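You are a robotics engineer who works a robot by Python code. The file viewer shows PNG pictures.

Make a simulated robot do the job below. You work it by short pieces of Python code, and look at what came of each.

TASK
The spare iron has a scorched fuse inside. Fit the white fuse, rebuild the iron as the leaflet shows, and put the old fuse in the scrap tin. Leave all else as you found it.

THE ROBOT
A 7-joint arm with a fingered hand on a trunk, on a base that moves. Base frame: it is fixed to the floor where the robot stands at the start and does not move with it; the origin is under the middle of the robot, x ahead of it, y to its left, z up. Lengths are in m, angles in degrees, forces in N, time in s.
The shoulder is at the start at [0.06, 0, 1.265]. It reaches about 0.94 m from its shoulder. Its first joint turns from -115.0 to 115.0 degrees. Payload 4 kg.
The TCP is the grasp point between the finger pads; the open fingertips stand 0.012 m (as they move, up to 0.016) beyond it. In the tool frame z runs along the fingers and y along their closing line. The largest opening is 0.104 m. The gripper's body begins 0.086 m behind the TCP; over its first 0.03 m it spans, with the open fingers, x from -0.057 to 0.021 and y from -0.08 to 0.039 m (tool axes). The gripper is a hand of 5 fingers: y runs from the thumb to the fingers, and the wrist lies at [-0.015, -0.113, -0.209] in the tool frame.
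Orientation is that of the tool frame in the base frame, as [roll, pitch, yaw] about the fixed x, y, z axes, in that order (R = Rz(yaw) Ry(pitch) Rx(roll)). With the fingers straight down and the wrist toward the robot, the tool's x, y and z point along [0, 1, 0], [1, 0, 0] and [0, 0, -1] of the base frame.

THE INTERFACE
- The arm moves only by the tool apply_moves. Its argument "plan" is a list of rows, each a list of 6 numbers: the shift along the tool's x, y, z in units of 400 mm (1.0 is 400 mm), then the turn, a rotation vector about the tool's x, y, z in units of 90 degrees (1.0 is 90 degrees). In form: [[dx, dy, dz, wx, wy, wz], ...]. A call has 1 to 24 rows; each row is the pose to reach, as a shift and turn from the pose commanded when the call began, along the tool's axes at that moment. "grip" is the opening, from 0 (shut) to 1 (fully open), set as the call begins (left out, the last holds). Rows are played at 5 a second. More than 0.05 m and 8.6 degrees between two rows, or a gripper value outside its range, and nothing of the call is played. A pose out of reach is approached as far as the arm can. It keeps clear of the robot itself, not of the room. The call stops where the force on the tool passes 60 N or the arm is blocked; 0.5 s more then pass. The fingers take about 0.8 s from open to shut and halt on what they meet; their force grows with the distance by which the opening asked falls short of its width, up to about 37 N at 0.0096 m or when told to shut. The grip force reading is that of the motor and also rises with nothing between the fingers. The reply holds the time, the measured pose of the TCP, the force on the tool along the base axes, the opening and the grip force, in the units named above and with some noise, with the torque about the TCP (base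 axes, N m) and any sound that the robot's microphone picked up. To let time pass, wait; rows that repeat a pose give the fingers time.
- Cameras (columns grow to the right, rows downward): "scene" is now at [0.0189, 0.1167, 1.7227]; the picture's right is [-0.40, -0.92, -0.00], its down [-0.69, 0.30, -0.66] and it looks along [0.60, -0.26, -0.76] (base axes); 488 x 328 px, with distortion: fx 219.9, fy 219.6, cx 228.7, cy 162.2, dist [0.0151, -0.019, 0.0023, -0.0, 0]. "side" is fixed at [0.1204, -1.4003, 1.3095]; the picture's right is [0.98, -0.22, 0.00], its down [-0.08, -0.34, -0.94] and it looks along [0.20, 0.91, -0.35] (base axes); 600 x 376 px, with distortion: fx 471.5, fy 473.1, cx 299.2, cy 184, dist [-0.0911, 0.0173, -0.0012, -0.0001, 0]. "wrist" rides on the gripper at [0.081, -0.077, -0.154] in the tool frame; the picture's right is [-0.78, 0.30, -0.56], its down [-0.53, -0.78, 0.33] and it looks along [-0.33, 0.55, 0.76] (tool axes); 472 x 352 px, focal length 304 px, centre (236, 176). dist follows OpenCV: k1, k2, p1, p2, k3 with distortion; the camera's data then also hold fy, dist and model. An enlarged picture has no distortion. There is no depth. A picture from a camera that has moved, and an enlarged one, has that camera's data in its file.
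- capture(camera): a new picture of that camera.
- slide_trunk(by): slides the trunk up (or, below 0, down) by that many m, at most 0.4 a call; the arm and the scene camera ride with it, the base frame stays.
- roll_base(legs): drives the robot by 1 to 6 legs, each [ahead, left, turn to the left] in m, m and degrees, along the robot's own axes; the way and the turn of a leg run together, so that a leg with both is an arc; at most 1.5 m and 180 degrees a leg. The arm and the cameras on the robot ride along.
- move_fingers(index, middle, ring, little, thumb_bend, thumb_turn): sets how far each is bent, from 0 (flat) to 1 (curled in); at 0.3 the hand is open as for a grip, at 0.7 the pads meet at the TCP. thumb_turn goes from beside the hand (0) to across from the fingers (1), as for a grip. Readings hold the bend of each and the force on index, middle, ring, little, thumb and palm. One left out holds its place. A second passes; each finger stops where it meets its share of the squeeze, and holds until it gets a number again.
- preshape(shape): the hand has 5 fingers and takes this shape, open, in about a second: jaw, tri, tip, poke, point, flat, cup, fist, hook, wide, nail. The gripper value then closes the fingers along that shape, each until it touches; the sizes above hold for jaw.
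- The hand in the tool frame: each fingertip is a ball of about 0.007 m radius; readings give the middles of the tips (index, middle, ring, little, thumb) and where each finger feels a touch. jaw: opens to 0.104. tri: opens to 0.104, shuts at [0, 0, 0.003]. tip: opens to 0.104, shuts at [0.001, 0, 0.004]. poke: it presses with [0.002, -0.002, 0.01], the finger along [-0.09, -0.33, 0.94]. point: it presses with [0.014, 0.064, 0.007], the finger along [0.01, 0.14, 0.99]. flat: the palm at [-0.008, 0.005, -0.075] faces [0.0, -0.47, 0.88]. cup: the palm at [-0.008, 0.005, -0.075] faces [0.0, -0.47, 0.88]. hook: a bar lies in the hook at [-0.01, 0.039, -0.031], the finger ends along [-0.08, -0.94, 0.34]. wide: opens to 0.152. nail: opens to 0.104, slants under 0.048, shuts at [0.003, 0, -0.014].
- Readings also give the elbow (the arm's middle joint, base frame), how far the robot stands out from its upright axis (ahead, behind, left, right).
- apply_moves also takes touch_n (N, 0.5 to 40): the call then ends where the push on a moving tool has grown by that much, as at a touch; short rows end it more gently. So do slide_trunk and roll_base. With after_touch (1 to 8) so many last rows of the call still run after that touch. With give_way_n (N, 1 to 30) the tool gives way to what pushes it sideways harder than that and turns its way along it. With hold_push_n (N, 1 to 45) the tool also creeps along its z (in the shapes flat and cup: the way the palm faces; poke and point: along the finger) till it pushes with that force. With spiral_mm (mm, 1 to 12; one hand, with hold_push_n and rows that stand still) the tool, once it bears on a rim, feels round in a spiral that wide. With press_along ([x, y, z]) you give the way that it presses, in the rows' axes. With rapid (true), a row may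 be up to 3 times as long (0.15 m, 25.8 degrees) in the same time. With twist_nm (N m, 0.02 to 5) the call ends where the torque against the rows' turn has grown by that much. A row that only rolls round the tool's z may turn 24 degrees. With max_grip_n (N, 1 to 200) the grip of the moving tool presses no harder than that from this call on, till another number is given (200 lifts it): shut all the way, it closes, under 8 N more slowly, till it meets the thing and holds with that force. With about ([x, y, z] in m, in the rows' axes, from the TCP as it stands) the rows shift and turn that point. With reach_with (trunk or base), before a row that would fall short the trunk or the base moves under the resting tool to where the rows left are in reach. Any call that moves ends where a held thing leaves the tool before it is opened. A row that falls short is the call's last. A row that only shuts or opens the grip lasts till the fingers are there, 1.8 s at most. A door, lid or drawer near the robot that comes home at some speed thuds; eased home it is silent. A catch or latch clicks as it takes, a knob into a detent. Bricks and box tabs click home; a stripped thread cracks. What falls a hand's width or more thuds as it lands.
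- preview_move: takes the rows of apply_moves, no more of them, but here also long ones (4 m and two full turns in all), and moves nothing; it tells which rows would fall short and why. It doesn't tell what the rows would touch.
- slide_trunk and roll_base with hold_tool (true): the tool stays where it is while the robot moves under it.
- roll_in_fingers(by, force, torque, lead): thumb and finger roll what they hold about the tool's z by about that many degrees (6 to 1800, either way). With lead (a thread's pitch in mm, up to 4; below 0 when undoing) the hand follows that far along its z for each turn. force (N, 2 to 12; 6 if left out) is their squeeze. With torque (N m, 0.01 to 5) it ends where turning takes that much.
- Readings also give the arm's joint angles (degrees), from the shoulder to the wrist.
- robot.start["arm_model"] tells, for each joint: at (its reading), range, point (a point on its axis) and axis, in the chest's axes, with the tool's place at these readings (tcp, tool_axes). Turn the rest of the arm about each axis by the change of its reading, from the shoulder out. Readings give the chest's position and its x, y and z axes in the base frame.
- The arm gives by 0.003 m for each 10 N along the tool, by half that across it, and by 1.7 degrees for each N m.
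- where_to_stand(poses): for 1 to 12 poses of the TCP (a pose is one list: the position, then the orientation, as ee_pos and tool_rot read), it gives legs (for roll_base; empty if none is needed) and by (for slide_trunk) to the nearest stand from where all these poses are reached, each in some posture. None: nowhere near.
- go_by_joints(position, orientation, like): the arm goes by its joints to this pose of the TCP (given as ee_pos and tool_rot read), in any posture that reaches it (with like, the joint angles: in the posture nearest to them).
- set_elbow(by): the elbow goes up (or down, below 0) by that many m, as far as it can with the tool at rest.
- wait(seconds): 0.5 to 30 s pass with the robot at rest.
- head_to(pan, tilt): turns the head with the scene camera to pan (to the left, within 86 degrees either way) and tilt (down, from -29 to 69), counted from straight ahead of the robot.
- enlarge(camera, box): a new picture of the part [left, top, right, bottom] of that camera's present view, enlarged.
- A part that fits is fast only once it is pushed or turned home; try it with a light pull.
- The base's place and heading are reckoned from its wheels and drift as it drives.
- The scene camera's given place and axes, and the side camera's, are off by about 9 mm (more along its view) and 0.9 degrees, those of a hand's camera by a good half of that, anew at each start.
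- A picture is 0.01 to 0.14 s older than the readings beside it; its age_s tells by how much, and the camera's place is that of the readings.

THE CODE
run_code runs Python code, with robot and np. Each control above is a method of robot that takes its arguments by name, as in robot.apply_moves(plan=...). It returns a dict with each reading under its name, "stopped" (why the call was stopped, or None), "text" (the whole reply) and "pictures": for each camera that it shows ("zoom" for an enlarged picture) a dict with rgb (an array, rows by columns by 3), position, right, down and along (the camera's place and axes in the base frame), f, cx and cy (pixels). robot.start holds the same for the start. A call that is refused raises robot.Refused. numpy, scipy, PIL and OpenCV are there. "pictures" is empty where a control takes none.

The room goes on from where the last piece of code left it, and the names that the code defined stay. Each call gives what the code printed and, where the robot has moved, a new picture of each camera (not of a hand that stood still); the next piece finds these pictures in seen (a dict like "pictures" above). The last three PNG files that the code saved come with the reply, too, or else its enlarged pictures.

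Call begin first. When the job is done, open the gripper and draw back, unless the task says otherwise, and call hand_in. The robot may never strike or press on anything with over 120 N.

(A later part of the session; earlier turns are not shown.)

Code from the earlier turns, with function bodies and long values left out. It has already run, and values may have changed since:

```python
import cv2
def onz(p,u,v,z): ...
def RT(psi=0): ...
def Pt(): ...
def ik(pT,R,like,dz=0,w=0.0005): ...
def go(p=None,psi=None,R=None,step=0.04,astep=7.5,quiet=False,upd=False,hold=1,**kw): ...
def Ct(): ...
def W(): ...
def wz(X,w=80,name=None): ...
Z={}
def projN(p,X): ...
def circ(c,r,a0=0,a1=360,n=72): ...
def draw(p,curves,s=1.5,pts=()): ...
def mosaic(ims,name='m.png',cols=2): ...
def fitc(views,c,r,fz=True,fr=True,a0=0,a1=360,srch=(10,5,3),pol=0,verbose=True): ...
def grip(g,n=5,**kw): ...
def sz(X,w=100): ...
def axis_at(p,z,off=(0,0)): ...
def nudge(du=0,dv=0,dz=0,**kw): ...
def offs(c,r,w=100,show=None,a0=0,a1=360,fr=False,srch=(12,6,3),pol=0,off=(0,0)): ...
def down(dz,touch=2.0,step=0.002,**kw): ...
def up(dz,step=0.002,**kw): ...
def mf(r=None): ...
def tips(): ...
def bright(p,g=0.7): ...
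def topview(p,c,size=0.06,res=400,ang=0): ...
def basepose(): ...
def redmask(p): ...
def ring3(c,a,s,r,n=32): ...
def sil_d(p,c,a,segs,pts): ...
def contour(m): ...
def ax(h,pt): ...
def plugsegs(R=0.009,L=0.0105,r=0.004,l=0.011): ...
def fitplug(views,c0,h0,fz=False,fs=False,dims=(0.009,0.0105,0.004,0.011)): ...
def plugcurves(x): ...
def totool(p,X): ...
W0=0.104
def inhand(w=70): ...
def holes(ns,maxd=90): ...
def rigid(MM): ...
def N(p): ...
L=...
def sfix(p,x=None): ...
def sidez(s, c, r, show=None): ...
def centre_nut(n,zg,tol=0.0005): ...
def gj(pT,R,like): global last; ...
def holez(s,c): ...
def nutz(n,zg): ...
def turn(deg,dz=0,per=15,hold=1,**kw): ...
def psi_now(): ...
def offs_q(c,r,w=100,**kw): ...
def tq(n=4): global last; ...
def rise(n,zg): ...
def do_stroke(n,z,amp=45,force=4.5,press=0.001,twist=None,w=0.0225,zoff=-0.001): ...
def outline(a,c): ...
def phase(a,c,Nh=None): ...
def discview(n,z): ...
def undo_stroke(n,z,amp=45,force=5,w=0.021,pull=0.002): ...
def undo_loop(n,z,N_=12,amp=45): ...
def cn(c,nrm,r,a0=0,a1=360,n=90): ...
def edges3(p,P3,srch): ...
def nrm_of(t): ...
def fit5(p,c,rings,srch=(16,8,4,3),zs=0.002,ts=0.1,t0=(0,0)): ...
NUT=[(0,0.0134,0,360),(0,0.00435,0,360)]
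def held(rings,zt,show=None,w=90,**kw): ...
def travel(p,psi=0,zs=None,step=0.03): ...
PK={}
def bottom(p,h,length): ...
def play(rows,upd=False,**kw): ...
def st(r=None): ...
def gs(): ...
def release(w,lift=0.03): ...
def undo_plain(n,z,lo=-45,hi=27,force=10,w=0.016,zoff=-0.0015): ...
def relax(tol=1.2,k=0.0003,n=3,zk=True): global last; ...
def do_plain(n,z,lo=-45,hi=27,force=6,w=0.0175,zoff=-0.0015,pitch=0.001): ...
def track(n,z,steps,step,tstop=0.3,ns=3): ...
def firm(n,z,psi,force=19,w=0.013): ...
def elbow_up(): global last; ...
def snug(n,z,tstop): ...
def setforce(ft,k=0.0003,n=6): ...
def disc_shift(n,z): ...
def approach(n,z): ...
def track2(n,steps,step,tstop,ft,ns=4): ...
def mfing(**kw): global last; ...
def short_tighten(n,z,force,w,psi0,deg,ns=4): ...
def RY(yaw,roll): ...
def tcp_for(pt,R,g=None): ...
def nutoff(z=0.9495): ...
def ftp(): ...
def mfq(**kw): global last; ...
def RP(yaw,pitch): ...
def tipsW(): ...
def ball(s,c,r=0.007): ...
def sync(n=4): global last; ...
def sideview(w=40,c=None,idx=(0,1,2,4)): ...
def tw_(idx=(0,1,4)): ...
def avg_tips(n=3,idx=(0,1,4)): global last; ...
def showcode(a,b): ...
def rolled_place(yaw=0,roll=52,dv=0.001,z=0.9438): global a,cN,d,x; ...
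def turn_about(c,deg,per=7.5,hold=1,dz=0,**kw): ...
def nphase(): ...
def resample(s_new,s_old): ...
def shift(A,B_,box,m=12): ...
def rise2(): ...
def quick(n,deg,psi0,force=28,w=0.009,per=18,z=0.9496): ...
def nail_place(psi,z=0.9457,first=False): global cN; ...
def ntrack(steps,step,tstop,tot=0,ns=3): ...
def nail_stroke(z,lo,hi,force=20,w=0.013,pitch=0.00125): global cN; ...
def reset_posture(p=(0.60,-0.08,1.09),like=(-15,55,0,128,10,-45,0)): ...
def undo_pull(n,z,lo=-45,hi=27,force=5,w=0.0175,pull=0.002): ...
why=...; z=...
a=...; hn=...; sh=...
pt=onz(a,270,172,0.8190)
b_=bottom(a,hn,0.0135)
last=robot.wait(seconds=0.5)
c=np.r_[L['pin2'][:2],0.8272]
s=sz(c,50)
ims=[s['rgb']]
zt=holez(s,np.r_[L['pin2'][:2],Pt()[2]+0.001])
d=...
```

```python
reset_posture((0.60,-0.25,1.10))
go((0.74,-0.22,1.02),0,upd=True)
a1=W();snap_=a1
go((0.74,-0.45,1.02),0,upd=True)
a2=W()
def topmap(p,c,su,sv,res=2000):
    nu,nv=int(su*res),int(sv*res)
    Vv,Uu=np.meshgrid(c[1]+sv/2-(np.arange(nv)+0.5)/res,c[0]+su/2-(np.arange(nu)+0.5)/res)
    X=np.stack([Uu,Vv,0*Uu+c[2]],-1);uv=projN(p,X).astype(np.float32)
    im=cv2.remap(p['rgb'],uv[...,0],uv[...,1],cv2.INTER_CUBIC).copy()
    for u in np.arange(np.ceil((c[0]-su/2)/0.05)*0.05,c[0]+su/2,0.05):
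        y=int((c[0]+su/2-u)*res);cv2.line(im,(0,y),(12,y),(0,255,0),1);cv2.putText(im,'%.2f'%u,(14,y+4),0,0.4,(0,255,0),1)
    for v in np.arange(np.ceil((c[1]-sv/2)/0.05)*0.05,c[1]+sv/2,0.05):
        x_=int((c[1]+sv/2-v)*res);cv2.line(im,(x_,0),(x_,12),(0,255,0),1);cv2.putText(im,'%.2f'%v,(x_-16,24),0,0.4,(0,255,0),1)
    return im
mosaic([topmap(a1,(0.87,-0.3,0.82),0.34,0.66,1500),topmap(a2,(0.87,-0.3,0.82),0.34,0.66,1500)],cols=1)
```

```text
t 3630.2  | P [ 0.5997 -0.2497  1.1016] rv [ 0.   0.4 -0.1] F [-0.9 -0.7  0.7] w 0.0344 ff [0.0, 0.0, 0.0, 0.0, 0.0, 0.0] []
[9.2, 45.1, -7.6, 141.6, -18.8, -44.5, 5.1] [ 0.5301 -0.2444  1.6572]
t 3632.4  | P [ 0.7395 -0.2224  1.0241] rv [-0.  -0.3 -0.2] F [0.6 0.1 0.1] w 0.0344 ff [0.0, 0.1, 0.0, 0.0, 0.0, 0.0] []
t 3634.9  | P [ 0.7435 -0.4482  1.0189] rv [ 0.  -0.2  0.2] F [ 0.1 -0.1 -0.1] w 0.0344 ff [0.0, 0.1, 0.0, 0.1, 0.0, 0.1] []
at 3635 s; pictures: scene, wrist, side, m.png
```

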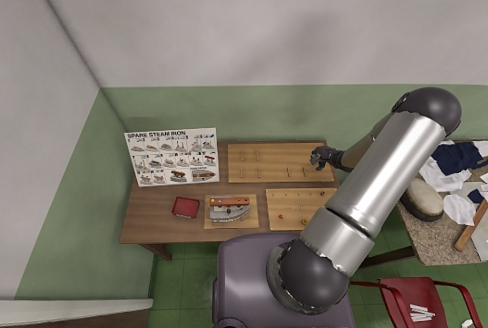

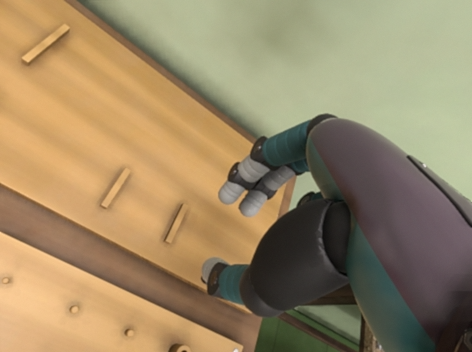

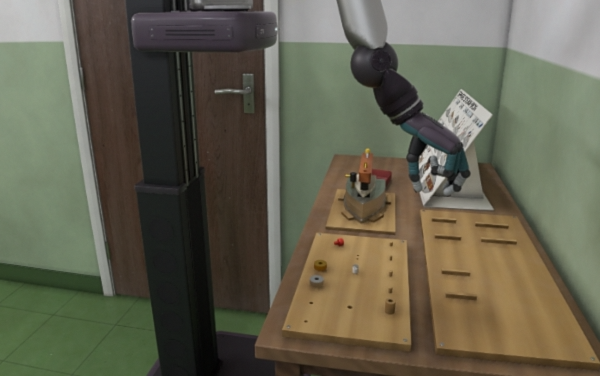

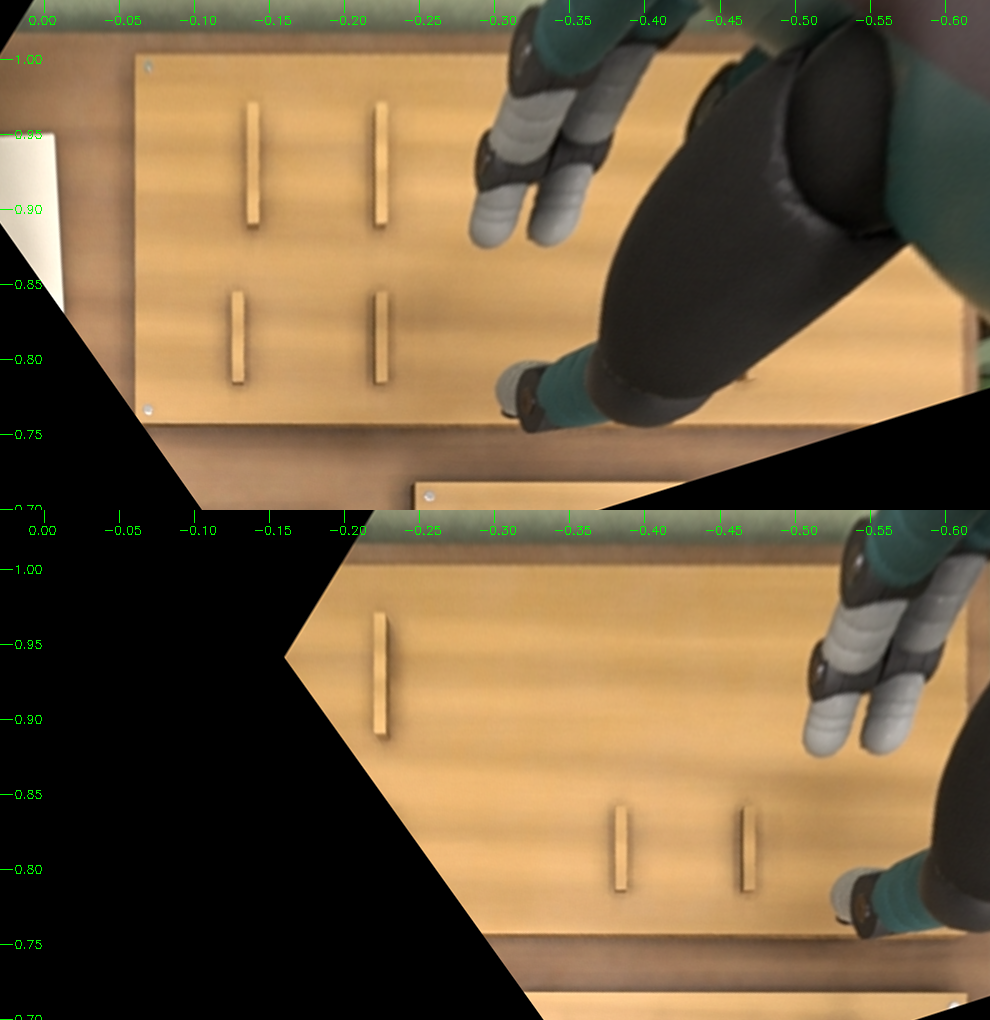

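```python
go((0.66,-0.22,1.04),0,upd=True,quiet=True)
go((0.611,-0.0605,1.0),0,upd=True,quiet=True);elbow_up()
grip(0.044/W0,n=4,max_grip_n=8)
go((0.611,-0.0605,0.985),0,upd=True)
sh=[];P={}
for n in ('steel','brass'):
    c=np.r_[L[n][:2],0.9475];a=wz(c,60);sh.append(draw(a,[circ(c,0.003),circ(c-[0,0,0.0115],0.0048)],1.0))
a=W();sh.append(topmap(a,(0.611,-0.06,0.936),0.10,0.22,2600));sh.append(sz((0.611,-0.06,0.91),70)['rgb'])
mosaic(sh)
```

```text
elbow [-21.0, 67.2, 9.1, 126.7, 26.8, -53.0, -2.5] [ 0.59 -0.09  1.55] 
t 3641.8  | P [ 0.6099 -0.0596  0.9848] rv [-0.1  0.1 -0.2] F [-0.5  0.5 -0.2] w 0.0429 ff [0.1, 0.1, 0.0, 0.0, 0.0, 0.1] []
at 3642 s; pictures: scene, wrist, side, m.png
```

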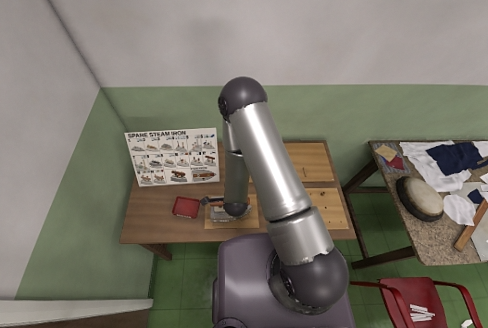

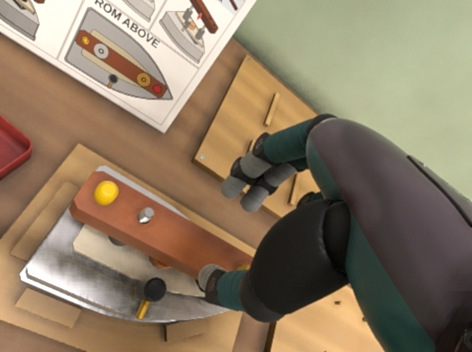

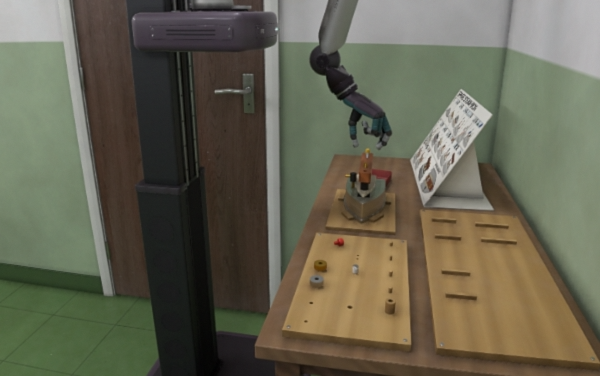

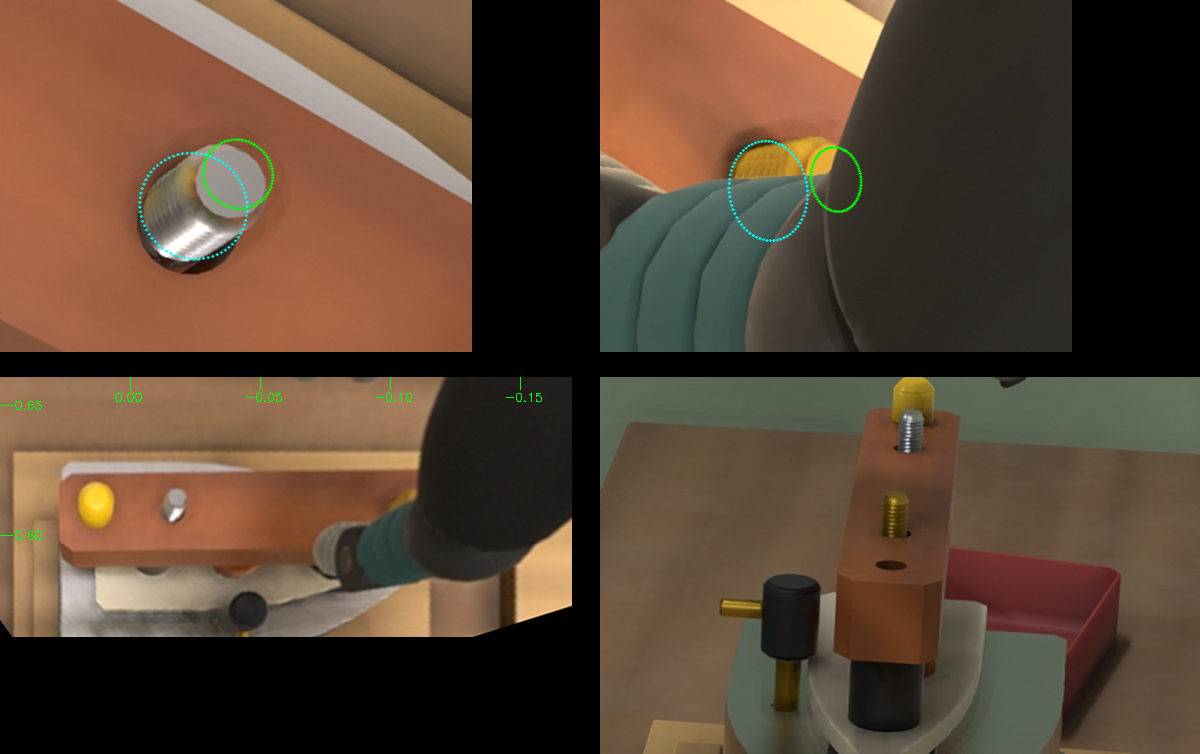

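```python
cN=np.array([0.610,-0.0605,0.9495])
go((0.6098,-0.0605,0.955),0,step=0.008,upd=True,quiet=True)
down((Ct()[2]+Pt()[2])/2-0.930,touch=2.5)
s1_=sz((0.611,-0.06,0.925),45);i1=draw(s1_,[np.vstack([ball(s1_,t) for t in np.array(tipsW())[[0,1,4]]])],1.0)
if not last['stopped']:
    grip(0.033/W0,n=5,max_grip_n=6);gs()
    grip(0.026/W0,n=6);gs();print(last['grasp_force'],Ct(),Pt())
s1_=sz((0.611,-0.06,0.925),45);i2=draw(s1_,[np.vstack([ball(s1_,t) for t in np.array(tipsW())[[0,1,4]]])],1.0)
mosaic([i1,i2])
```

```text
t 3646.2  | P [ 0.6116 -0.0603  0.9296] rv [-0.1  0.  -0.2] F [-0.3 -0.1  0.6] w 0.0429 ff [0.0, 0.1, 0.1, 0.0, 0.0, 0.1] []
w 0.0341 ff [0.0, 0.1, 0.1, 0.1, 0.1, 0.0] F [-0.14  0.05  0.01] [[8.3, 23.2, 4.3], [-8.6, 23.0, 3.7], [0.5, -25.3, 3.2]]
w 0.0286 ff [2.3, 2.0, 0.1, 0.0, 5.4, 0.1] F [-0.68  0.02 -0.17] [[9.5, 19.8, 4.4], [-7.6, 20.9, 3.0], [0.2, -20.9, 2.8]]
5.6 [ 0.6105 -0.0607  0.9303] [ 0.6114 -0.0604  0.9295]
at 3650 s; pictures: scene, wrist, side, m.png
```

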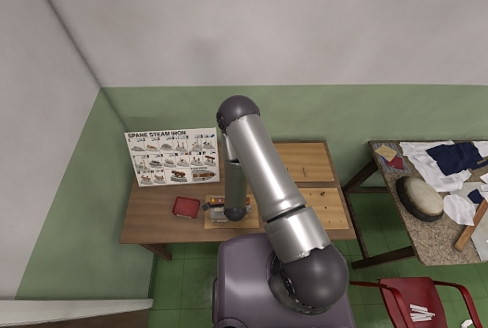

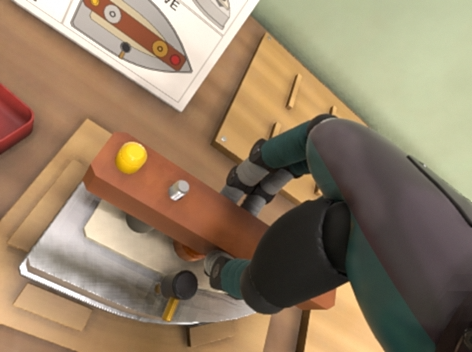

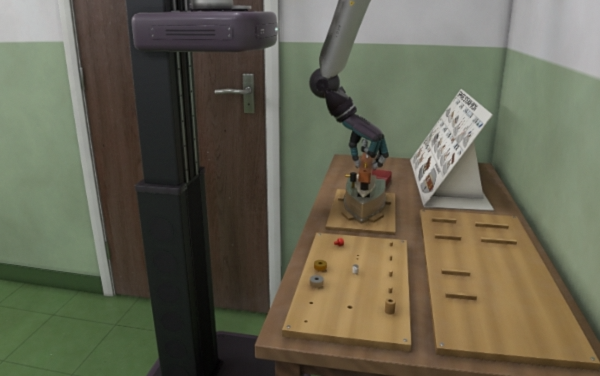

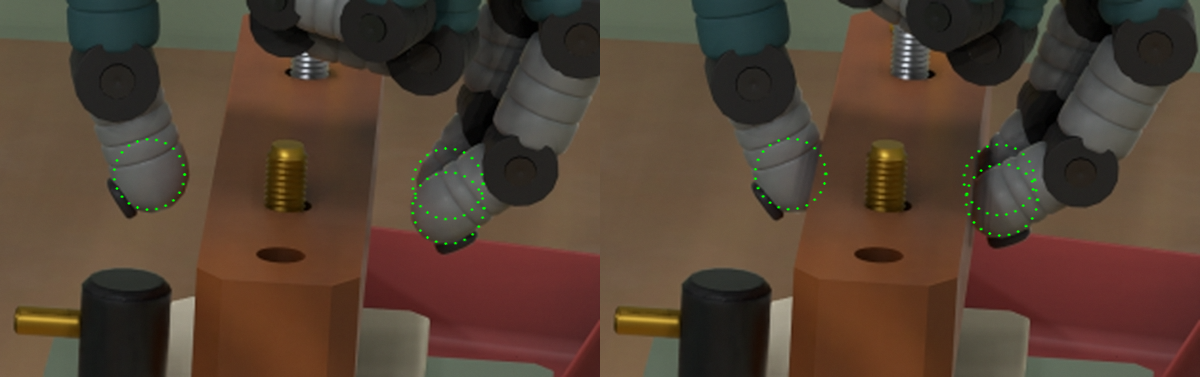

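```python
Z['handle_home']=(W(),sz((0.611,-0.06,0.925),45));HC0=Ct().copy();print(HC0,Pt())
for dz in (0.004,0.008,0.014,0.02):
    r=up(dz,step=0.002,touch_n=5);gs()
    if r['stopped']: st();break
s1_=sz((0.611,-0.06,0.93),70)
mosaic([s1_['rgb'],draw(W(),[],1.2)])
```

```text
[ 0.6105 -0.0607  0.9303] [ 0.6114 -0.0604  0.9295]
w 0.0286 ff [2.3, 2.1, 0.1, 0.1, 5.1, 0.1] F [-0.65  0.42 -1.23] [[9.5, 19.8, 4.4], [-7.6, 20.9, 3.0], [0.2, -20.9, 2.8]]
w 0.0289 ff [2.5, 2.4, 0.0, 0.0, 4.9, 0.1] F [ 0.03  0.21 -0.78] [[9.5, 19.8, 4.4], [-7.6, 20.9, 3.0], [0.7, -21.1, 3.1]]
w 0.0289 ff [2.4, 2.3, 0.0, 0.0, 4.9, 0.0] F [-0.35  0.26 -1.11] [[9.5, 19.8, 4.4], [-7.6, 20.9, 3.0], [-0.2, -21.3, 3.7]]
w 0.0287 ff [3.1, 2.2, 0.1, 0.1, 5.1, 0.0] F [ 0.16 -0.07 -0.88] [[8.9, 21.4, 3.1], [-7.6, 20.9, 3.0], [1.7, -20.0, 3.1]]
at 3658 s; pictures: scene, wrist, side, m.png
```

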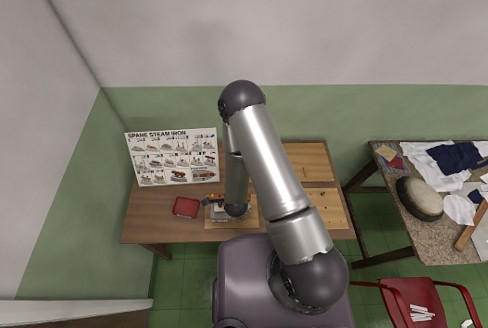

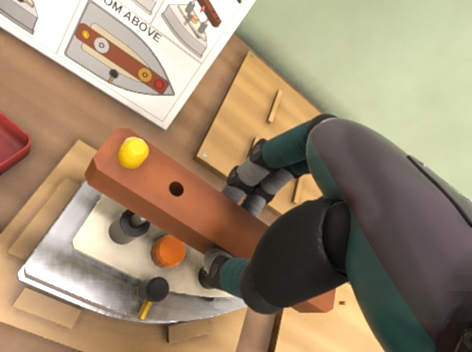

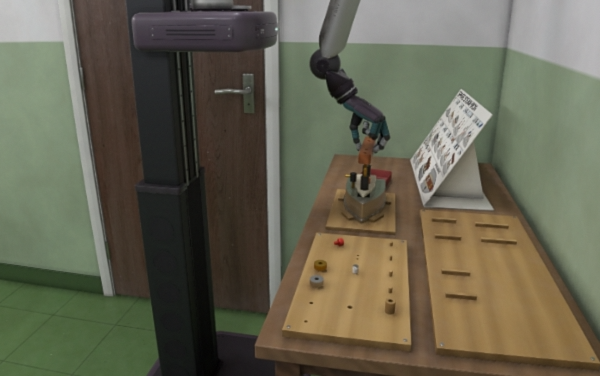

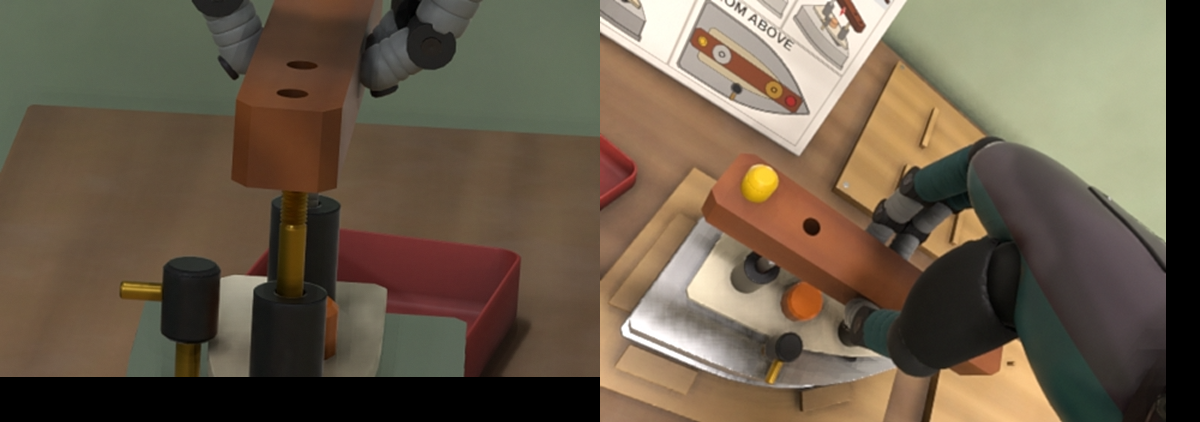

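```python
up(0.03,step=0.005)
travel((0.814,-0.4275,0.865),0,zs=1.005,step=0.02);gs();print(last['joint angles'])
a=W()
down(0.032,touch=2,step=0.002);last=robot.wait(seconds=0.5);print(mf())
s1_=sz((0.814,-0.4275,0.84),90)
mosaic([draw(a,[],1.2),s1_['rgb']])
```

```text
w 0.0287 ff [0.9, 0.8, 0.0, 0.0, 1.8, 0.1] F None [[9.4, 20.0, 3.9], [-9.5, 22.0, 3.2], [-0.3, -21.1, 2.6]]
[39.3, 93.3, 14.2, 66.7, -52.8, -13.2, 10.9]
t 3672.9 stopped in row 14: the force on th | P [ 0.8142 -0.4276  0.8429] rv [ 0.   0.1 -0.1] F [-0.7  0.2 -1.9] w 0.0256 ff [2.5, 1.8, 0.1, 0.1, 4.3, 0.0] []
[-0.24 -0.03 -0.81]
at 3673 s; pictures: scene, wrist, side, m.png
```

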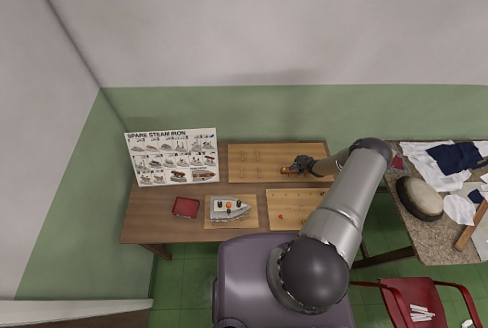

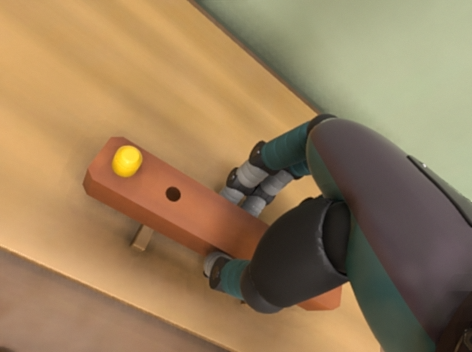

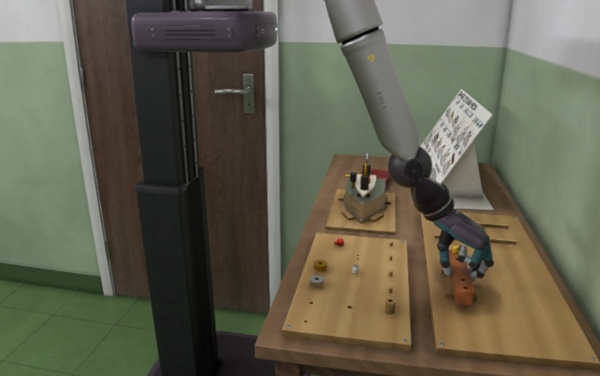

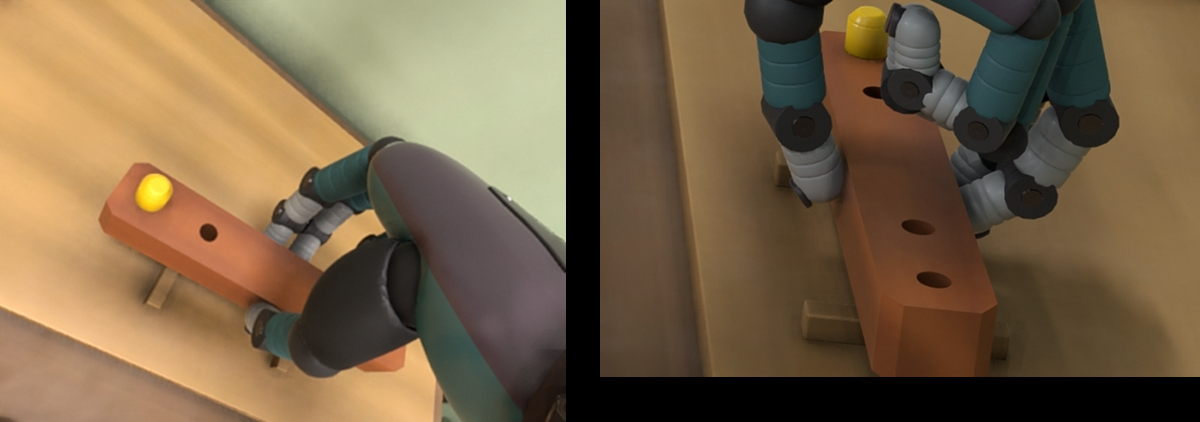

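```python
for k in range(4):
    nudge(0,0,-0.0008,hold=3);print(mf(),Pt())
    if mf()[2]>0.3: break
release(0.044,0.05);sync(3)
a=W();PK['handle']=Ct()-[0,0,0.05]
mosaic([topmap(a,(0.814,-0.4275,0.847),0.10,0.24,2400),sz((0.814,-0.4275,0.84),90)['rgb']])
```

```text
[ 0.15  0.05 -1.05] [ 0.8154 -0.4279  0.8419]
[ 0.16 -0.1  -1.08] [ 0.8155 -0.428   0.842 ]
[-0.17  0.2  -0.68] [ 0.8145 -0.4282  0.8427]
[ 0.39 -0.03 -0.12] [ 0.8147 -0.4281  0.8397]
at 3685 s; pictures: scene, wrist, side, m.png
```

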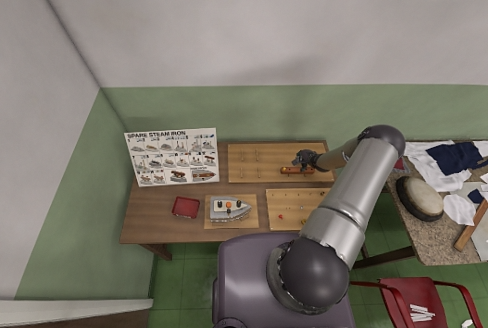

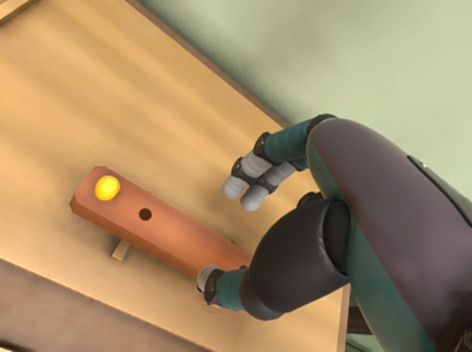

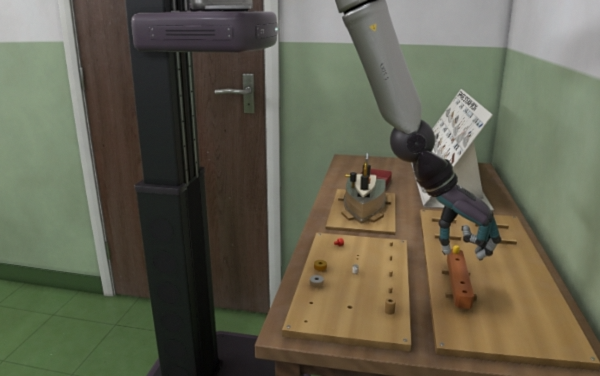

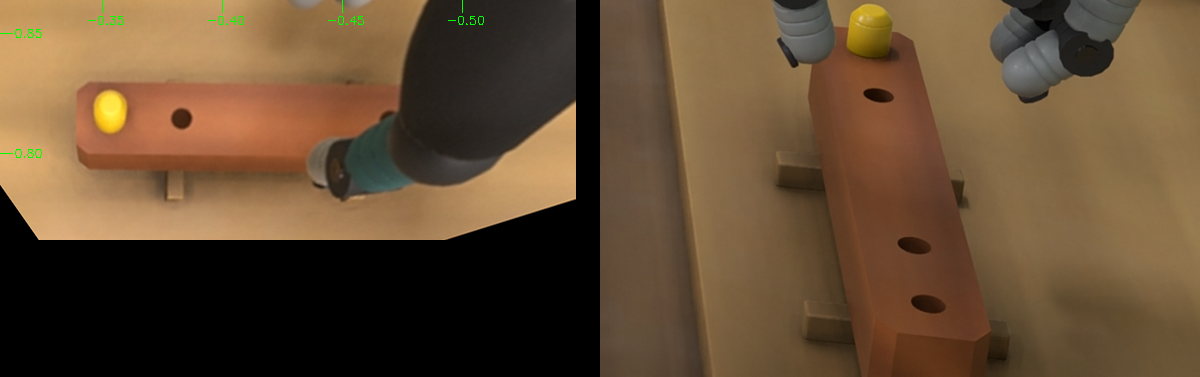

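```python
go((0.78,-0.40,0.98),0,upd=True,quiet=True,step=0.025)
reset_posture((0.62,-0.20,1.09))
grip(0.034/W0,n=3,max_grip_n=4)
go((0.61,-0.135,1.0),0,upd=True,quiet=True);elbow_up()
a=W();V1=[wz((0.61,-0.0168,0.91),90),wz((0.61,-0.0605,0.897),90),wz((0.61,-0.104,0.91),90),wz((0.577,-0.0575,0.89),90)]
Z['stack1']=V1;Z['stack1_full']=wz((0.605,-0.06,0.88),260);Z['stack_side']=sz((0.61,-0.06,0.89),60)
mosaic([v['rgb'] for v in V1]+[Z['stack1_full']['rgb'],Z['stack_side']['rgb']],cols=3)
```

```text
t 3691.8  | P [ 0.6189 -0.2     1.0932] rv [0.2 0.1 0. ] F [-0.5 -0.2  0. ] w 0.0433 ff [0.0, 0.0, 0.0, 0.1, 0.1, 0.0] []
[-0.5, 46.7, -3.4, 139.4, -4.9, -43.1, 3.6] [ 0.54   -0.2025  1.6541]
elbow [-12.5, 67.5, 1.8, 130.3, 11.4, -54.7, 2.7] [ 0.6  -0.13  1.54]
at 3695 s; pictures: scene, wrist, side, m.png
```

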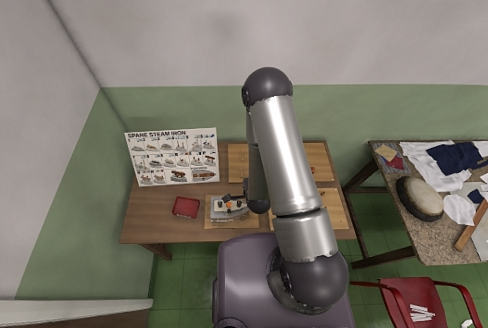

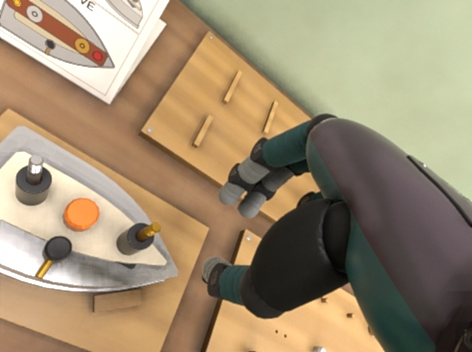

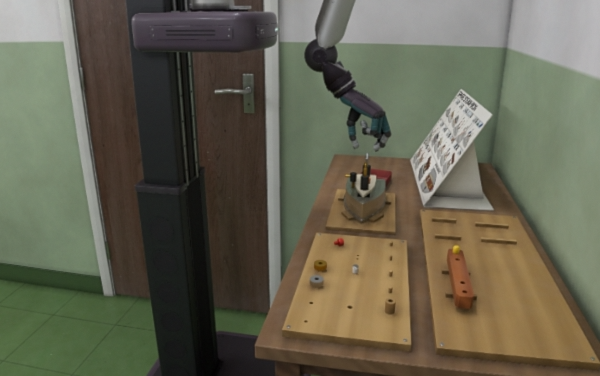

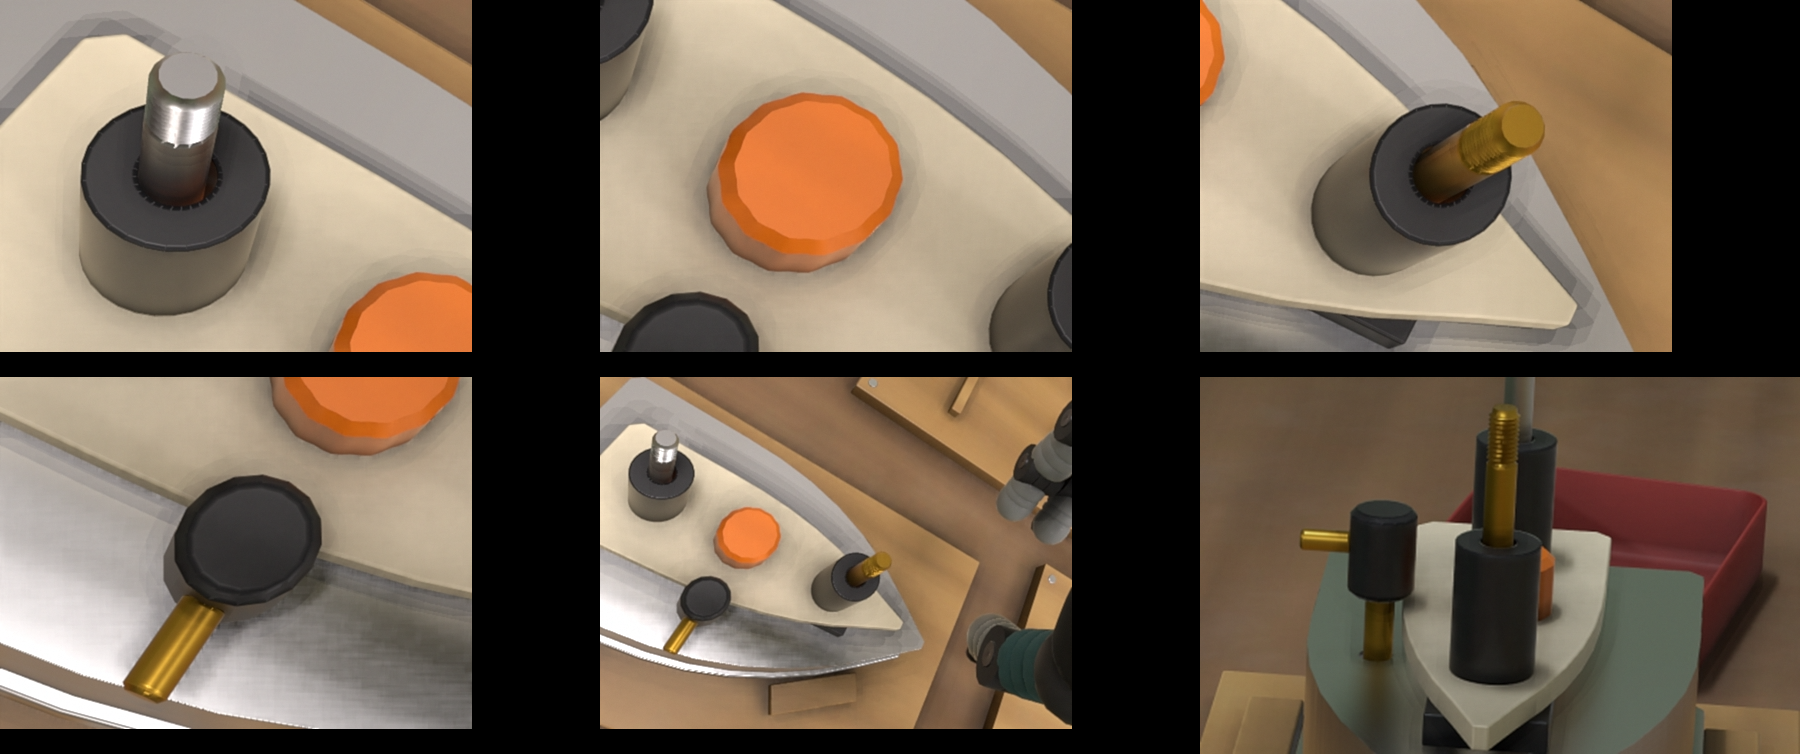

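```python
guess=dict(steel=((0.6108,-0.0168,0.9475),0.003),brass=((0.6104,-0.1042,0.9475),0.003),sp_s=((0.6108,-0.0168,0.911),0.010),sp_b=((0.6104,-0.1042,0.911),0.010),dial=((0.6106,-0.0605,0.895),0.010),valve=((0.578,-0.0575,0.9015),0.0085))
VV={k:[wz(np.array(c),70)] for k,(c,r) in guess.items()}
go((0.66,-0.075,1.0),60,upd=True,quiet=True)
for k,(c,r) in guess.items(): VV[k].append(wz(np.array(c),70))
ims=[]
GE={}
for k,(c,r) in guess.items():
    x=fitc(VV[k],np.array(c),r,fz=True,fr=True,srch=(12,6,3),verbose=False);GE[k]=x;print(k,x)
    ims+=[draw(v,[circ(x[:3],x[3])],0.7) for v in VV[k]]
mosaic(ims,cols=4)
```

```text
steel [ 0.6111 -0.0165  0.9463  0.003 ]
brass [ 0.6113 -0.1046  0.9453  0.0034]
sp_s [ 0.6114 -0.0169  0.909   0.0111]
sp_b [ 0.6108 -0.1048  0.9103  0.0108]
dial [ 0.6126 -0.0592  0.8875  0.0113]
valve [ 0.578  -0.0576  0.8985  0.009 ]
at 3698 s; pictures: scene, wrist, side, m.png
```

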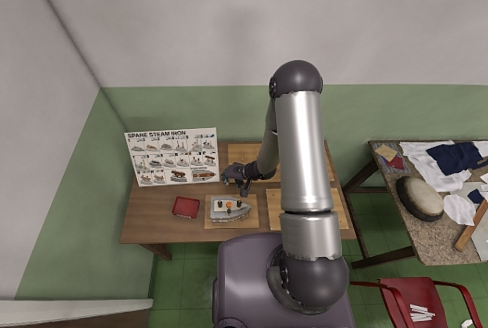

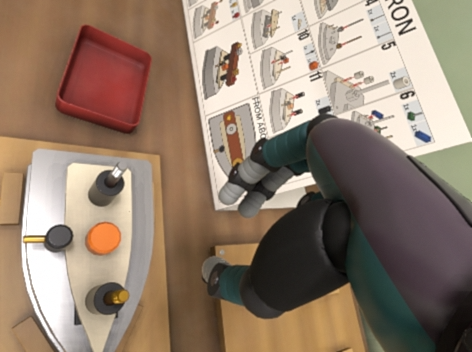

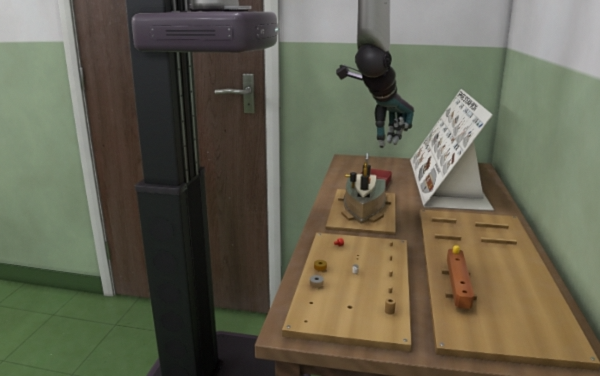

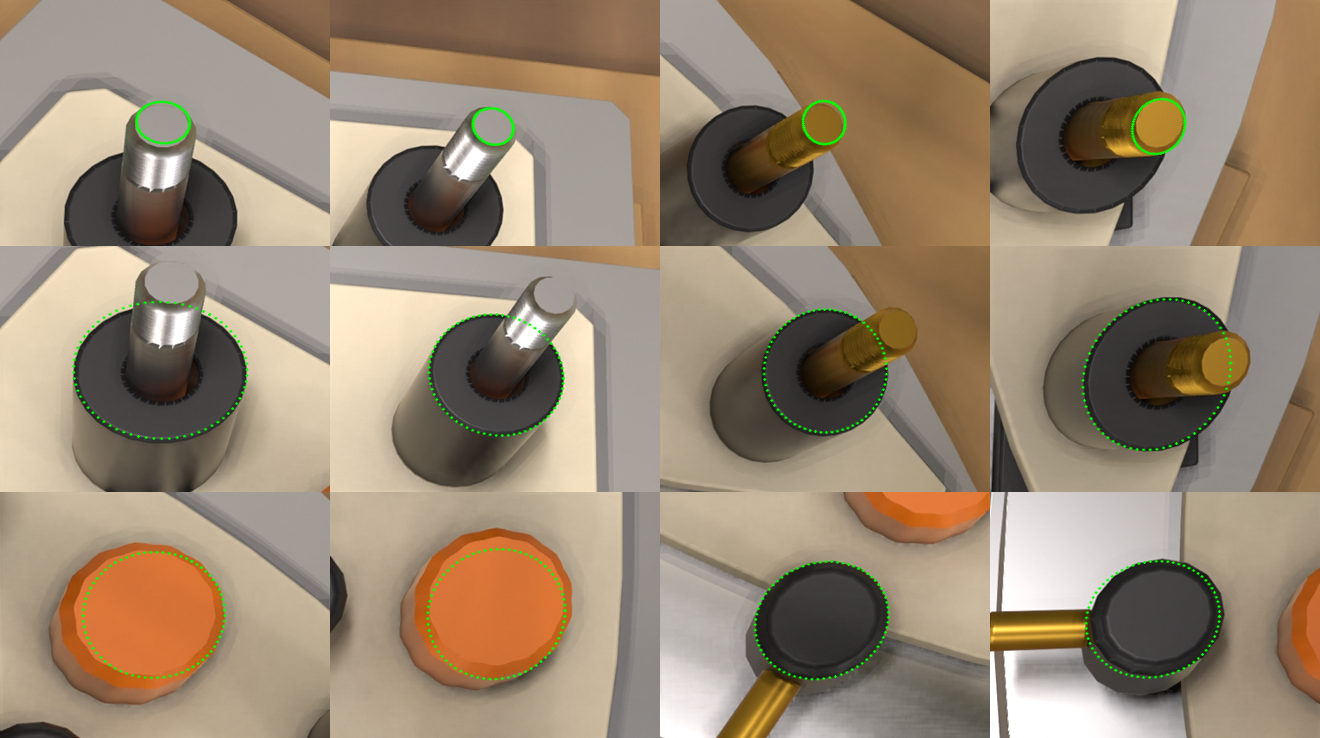

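```python
L['steel'][:2]=[0.6111,-0.0167];L['brass'][:2]=[0.6110,-0.1044]
def hover_align(c,r,psi,h=0.03,w=80,tol=0.0006,off=(0,0),show=None,**kw):
    c=np.array(c,float)
    for k in range(3):
        a=wz(c,w);x=fitc([a],c,r,fz=False,fr=False,srch=(16,7,3),verbose=False,**kw);d=(x[:3]-axis_at(a,c[2],off))[:2];c=x[:3].copy()
        if np.linalg.norm(d)<tol: break
        nudge(d[0]*0.85,d[1]*0.85,0)
    print('align res mm',(d*1000).round(2),'target',x[:3])
    if show is not None: show.append(draw(a,[circ(x[:3],r)],1.0,pts=[axis_at(a,c[2],off)]))
    return c
def zto(z,touch=2.0,step=0.002):
    dz=(Ct()[2]+Pt()[2])/2-z
    if dz>0.0002: return down(dz,touch=touch,step=step)
    return nudge(0,0,-dz)
SP=[(0,0.0108,0,360),(0,0.0048,0,360)]
c=np.r_[L['brass'][:2],0.9105];sh=[]
go((0.63,-0.10,1.0),0,upd=True,quiet=True)
go((c[0],c[1],0.965),0,upd=True,quiet=True,step=0.015)
c=hover_align(c,0.0108,0,show=sh)
zto(0.925,step=0.003);c=hover_align(c,0.0108,0,show=sh,off=(0,0.001))
zto(0.906)
grip(0.022/W0,n=4,max_grip_n=4);grip(0.0135/W0,n=6);gs()
sh.append(sz(c,50)['rgb'])
if last['finger forces'][4]>1.2:
    for dz in (0.006,0.02,0.03,0.022):
        r=up(dz,step=0.002,touch_n=3);gs()
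        if r['stopped']: st();break
    hs=held(SP,-0.0045,sh)
mosaic(sh)
```

```text
align res mm [-0.08 -0.53] target [ 0.6101 -0.1039  0.9105]
t 3705.4  | P [ 0.6108 -0.105   0.9246] rv [0.4 0.  0.4] F [0.1 0.8 0.4] w 0.034 ff [0.0, 0.0, 0.0, 0.0, 0.0, 0.0] []
align res mm [ 0.47 -0.21] target [ 0.6111 -0.1045  0.9105]
t 3708.5  | P [ 0.6084 -0.1044  0.9057] rv [0.4 0.  0.4] F [-0.2  0.2 -0.8] w 0.034 ff [0.0, 0.1, 0.1, 0.0, 0.0, 0.0] []
w 0.0188 ff [0.6, 1.2, 0.1, 0.0, 2.1, 0.0] F [-0.36  0.11  0.01] [[9.7, 16.3, 4.8], [-8.4, 15.5, 3.8], [2.2, -16.2, 2.7]]
w 0.0192 ff [0.9, 0.8, 0.1, 0.0, 1.9, 0.0] F [-0.01  0.02 -0.44] [[8.4, 16.0, 3.5], [-9.6, 15.7, 3.4], [1.2, -16.3, 1.3]]
w 0.0175 ff [1.5, 1.8, 0.0, 0.0, 3.3, 0.0] F [ 0.16  0.8  -0.27] [[8.9, 15.1, 5.1], [-8.9, 15.3, 4.1], [-1.2, -14.8, 3.0]]
w 0.0173 ff [1.7, 1.8, 0.1, 0.0, 3.4, 0.1] F [ 0.25  0.11 -0.21] [[8.9, 15.1, 5.1], [-8.9, 15.3, 4.1], [-0.3, -14.7, 3.2]]
w 0.0173 ff [1.7, 1.7, 0.1, 0.0, 3.4, 0.1] F [ 0.26  0.31 -0.13] [[8.9, 15.1, 5.1], [-8.9, 15.3, 4.1], [-0.3, -14.7, 3.2]]
held: top in tool [ 1.4  0.5 -8.3] tilt(u,v) deg [0.6 0.4] res 0.07
at 3722 s; pictures: scene, wrist, side, m.png
```

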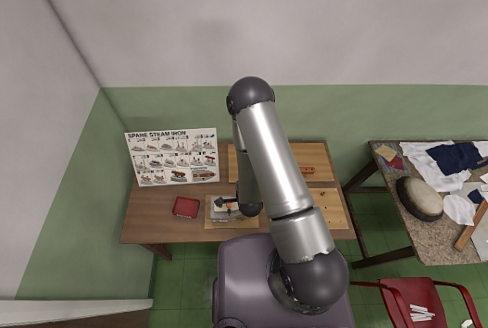

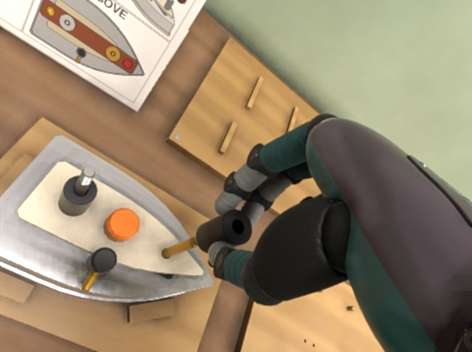

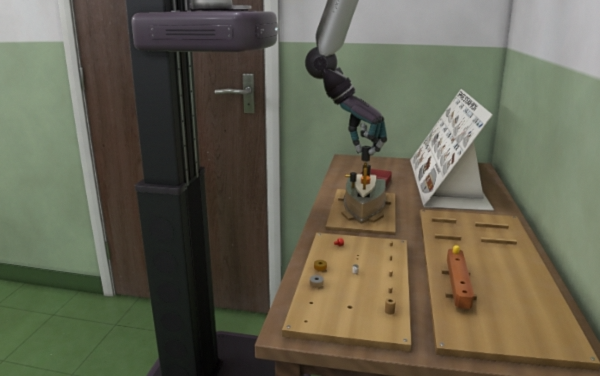

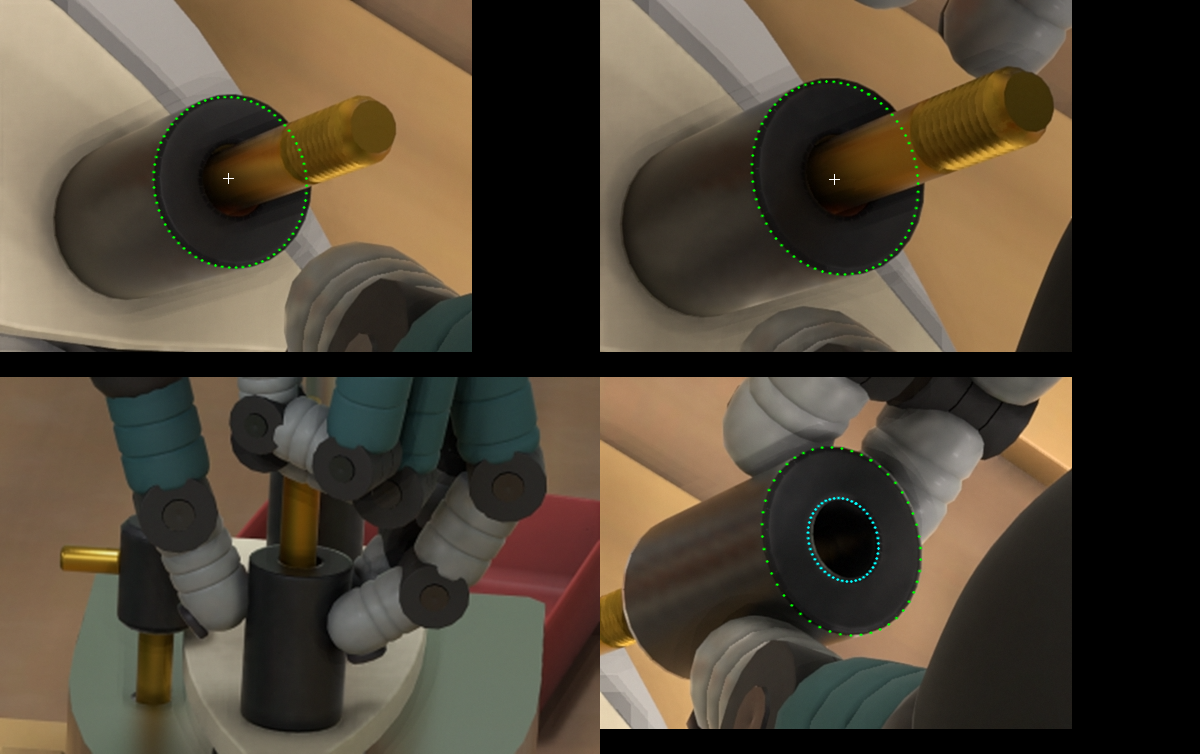

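```python
SP=[(-0.0004,0.01105,0,360),(0,0.0046,0,360),(-0.0292,0.01105,70,170)]
sh=[]
travel((L['peg1'][0],L['peg1'][1],0.872),0,zs=0.995,step=0.025);gs()
hs=held(SP,-0.0045,sh,w=130,zs=0.0004,srch=(10,6,4,3))
pc=np.r_[L['peg1'][:2],0.8257]
a=wz(pc,60);sh.append(draw(a,[circ(pc,0.0033),circ(L['peg1'],0.00365)],1.0))
mosaic(sh)
```

```text
w 0.0148 ff [1.5, 2.0, 0.1, 0.1, 3.2, 0.0] F None [[8.8, 16.1, 3.3], [-8.9, 15.3, 4.1], [0.3, -14.7, 2.8]]
held: top in tool [ 2.  -0.5 -9.7] tilt(u,v) deg [ 3.8 -5.3] res 0.1
at 3728 s; pictures: scene, wrist, side, m.png
```

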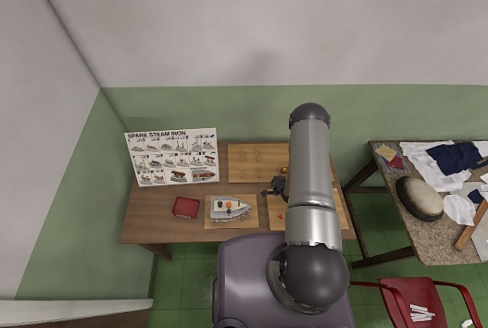

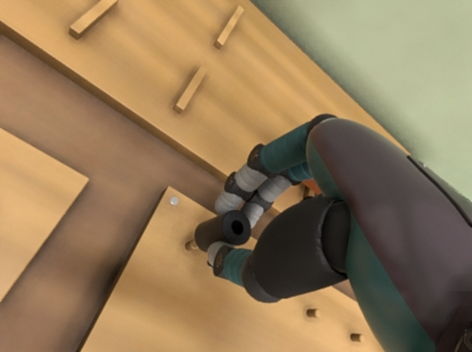

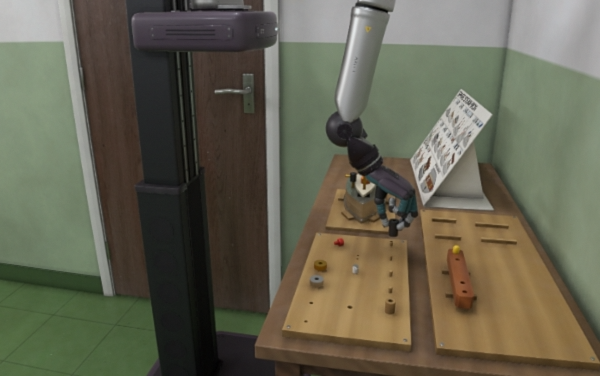

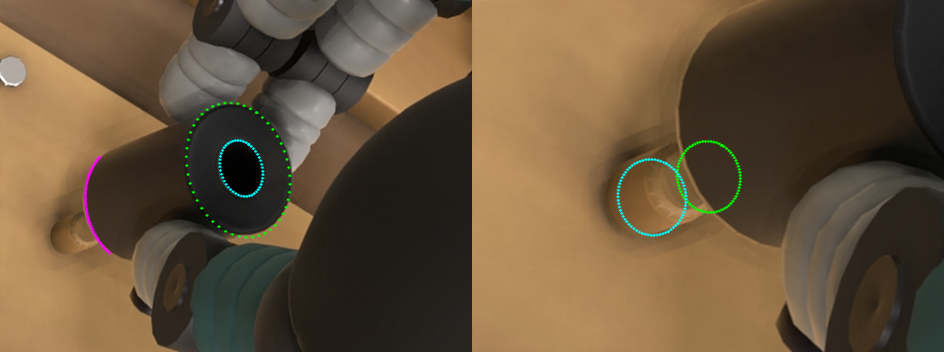

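```python
def ringfit(p,c,r,half=True,srch=(22,10,4),arc=85,pol=0,rng=None):
    c=np.array(c,float);h=p['position'][:2]-c[:2];az=np.degrees(np.arctan2(h[1],h[0]))
    a0,a1=(az-arc,az+arc) if half else (0,360)
    if rng is not None: a0,a1=az+rng[0],az+rng[1]
    x=fitc([p],c,r,fz=False,fr=False,a0=a0,a1=a1,srch=srch,verbose=False,pol=pol)
    h=p['position'][:2]-x[:2];h/=np.linalg.norm(h)
    return x[:3],np.array([-h[1],h[0]]),circ(x[:3],r,a0,a1,40)
def rel2(cb,rb,ct,rt,thalf=False,ww=80,ws=25,show=None,bw=None,tw=None,bs=None,ts=None):
    """offset target-foot from wrist and side pictures"""
    mid=(np.array(cb)+np.array(ct))/2;A=[];b=[];raw=[]
    for p,kb,kt in ((wz(mid,ww),bw,tw),(sz(mid,ws),bs,ts)):
        xb,e,c1=ringfit(p,cb,rb,**(kb or {}));xt,e2,c2=ringfit(p,ct,rt,**dict(dict(half=thalf),**(kt or {})))
        A.append(e);b.append((xt-xb)[:2]@e);raw.append(((xt-xb)[:2]*1000).round(1))
        if show is not None: show.append(draw(p,[c1,c2],1.0))
    d=np.linalg.solve(np.array(A),np.array(b));print('rel2 mm',(d*1000).round(2),'raw wrist/side',raw);return d
s_=sz(Pt()+[0,0,-0.02],40);sh=[draw(s_,[circ(Pt()+[0,0,0.0045],0.011),circ(Pt()+[0,0,-0.029],0.011),circ(pc,0.0036),circ(L['peg1'],0.0036)],1.0)]
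d=rel2(Pt()+[0,0,-0.029],0.0108,L['peg1'],0.0036,thalf=True,show=sh,ws=35,bw=dict(rng=(-85,60)))
mosaic(sh)
```

```text
rel2 mm [-2.27 -0.  ] raw wrist/side [array([-2.6,  0.3]), array([-2.3, -1.2])]
at 3728 s; pictures: m.png
```

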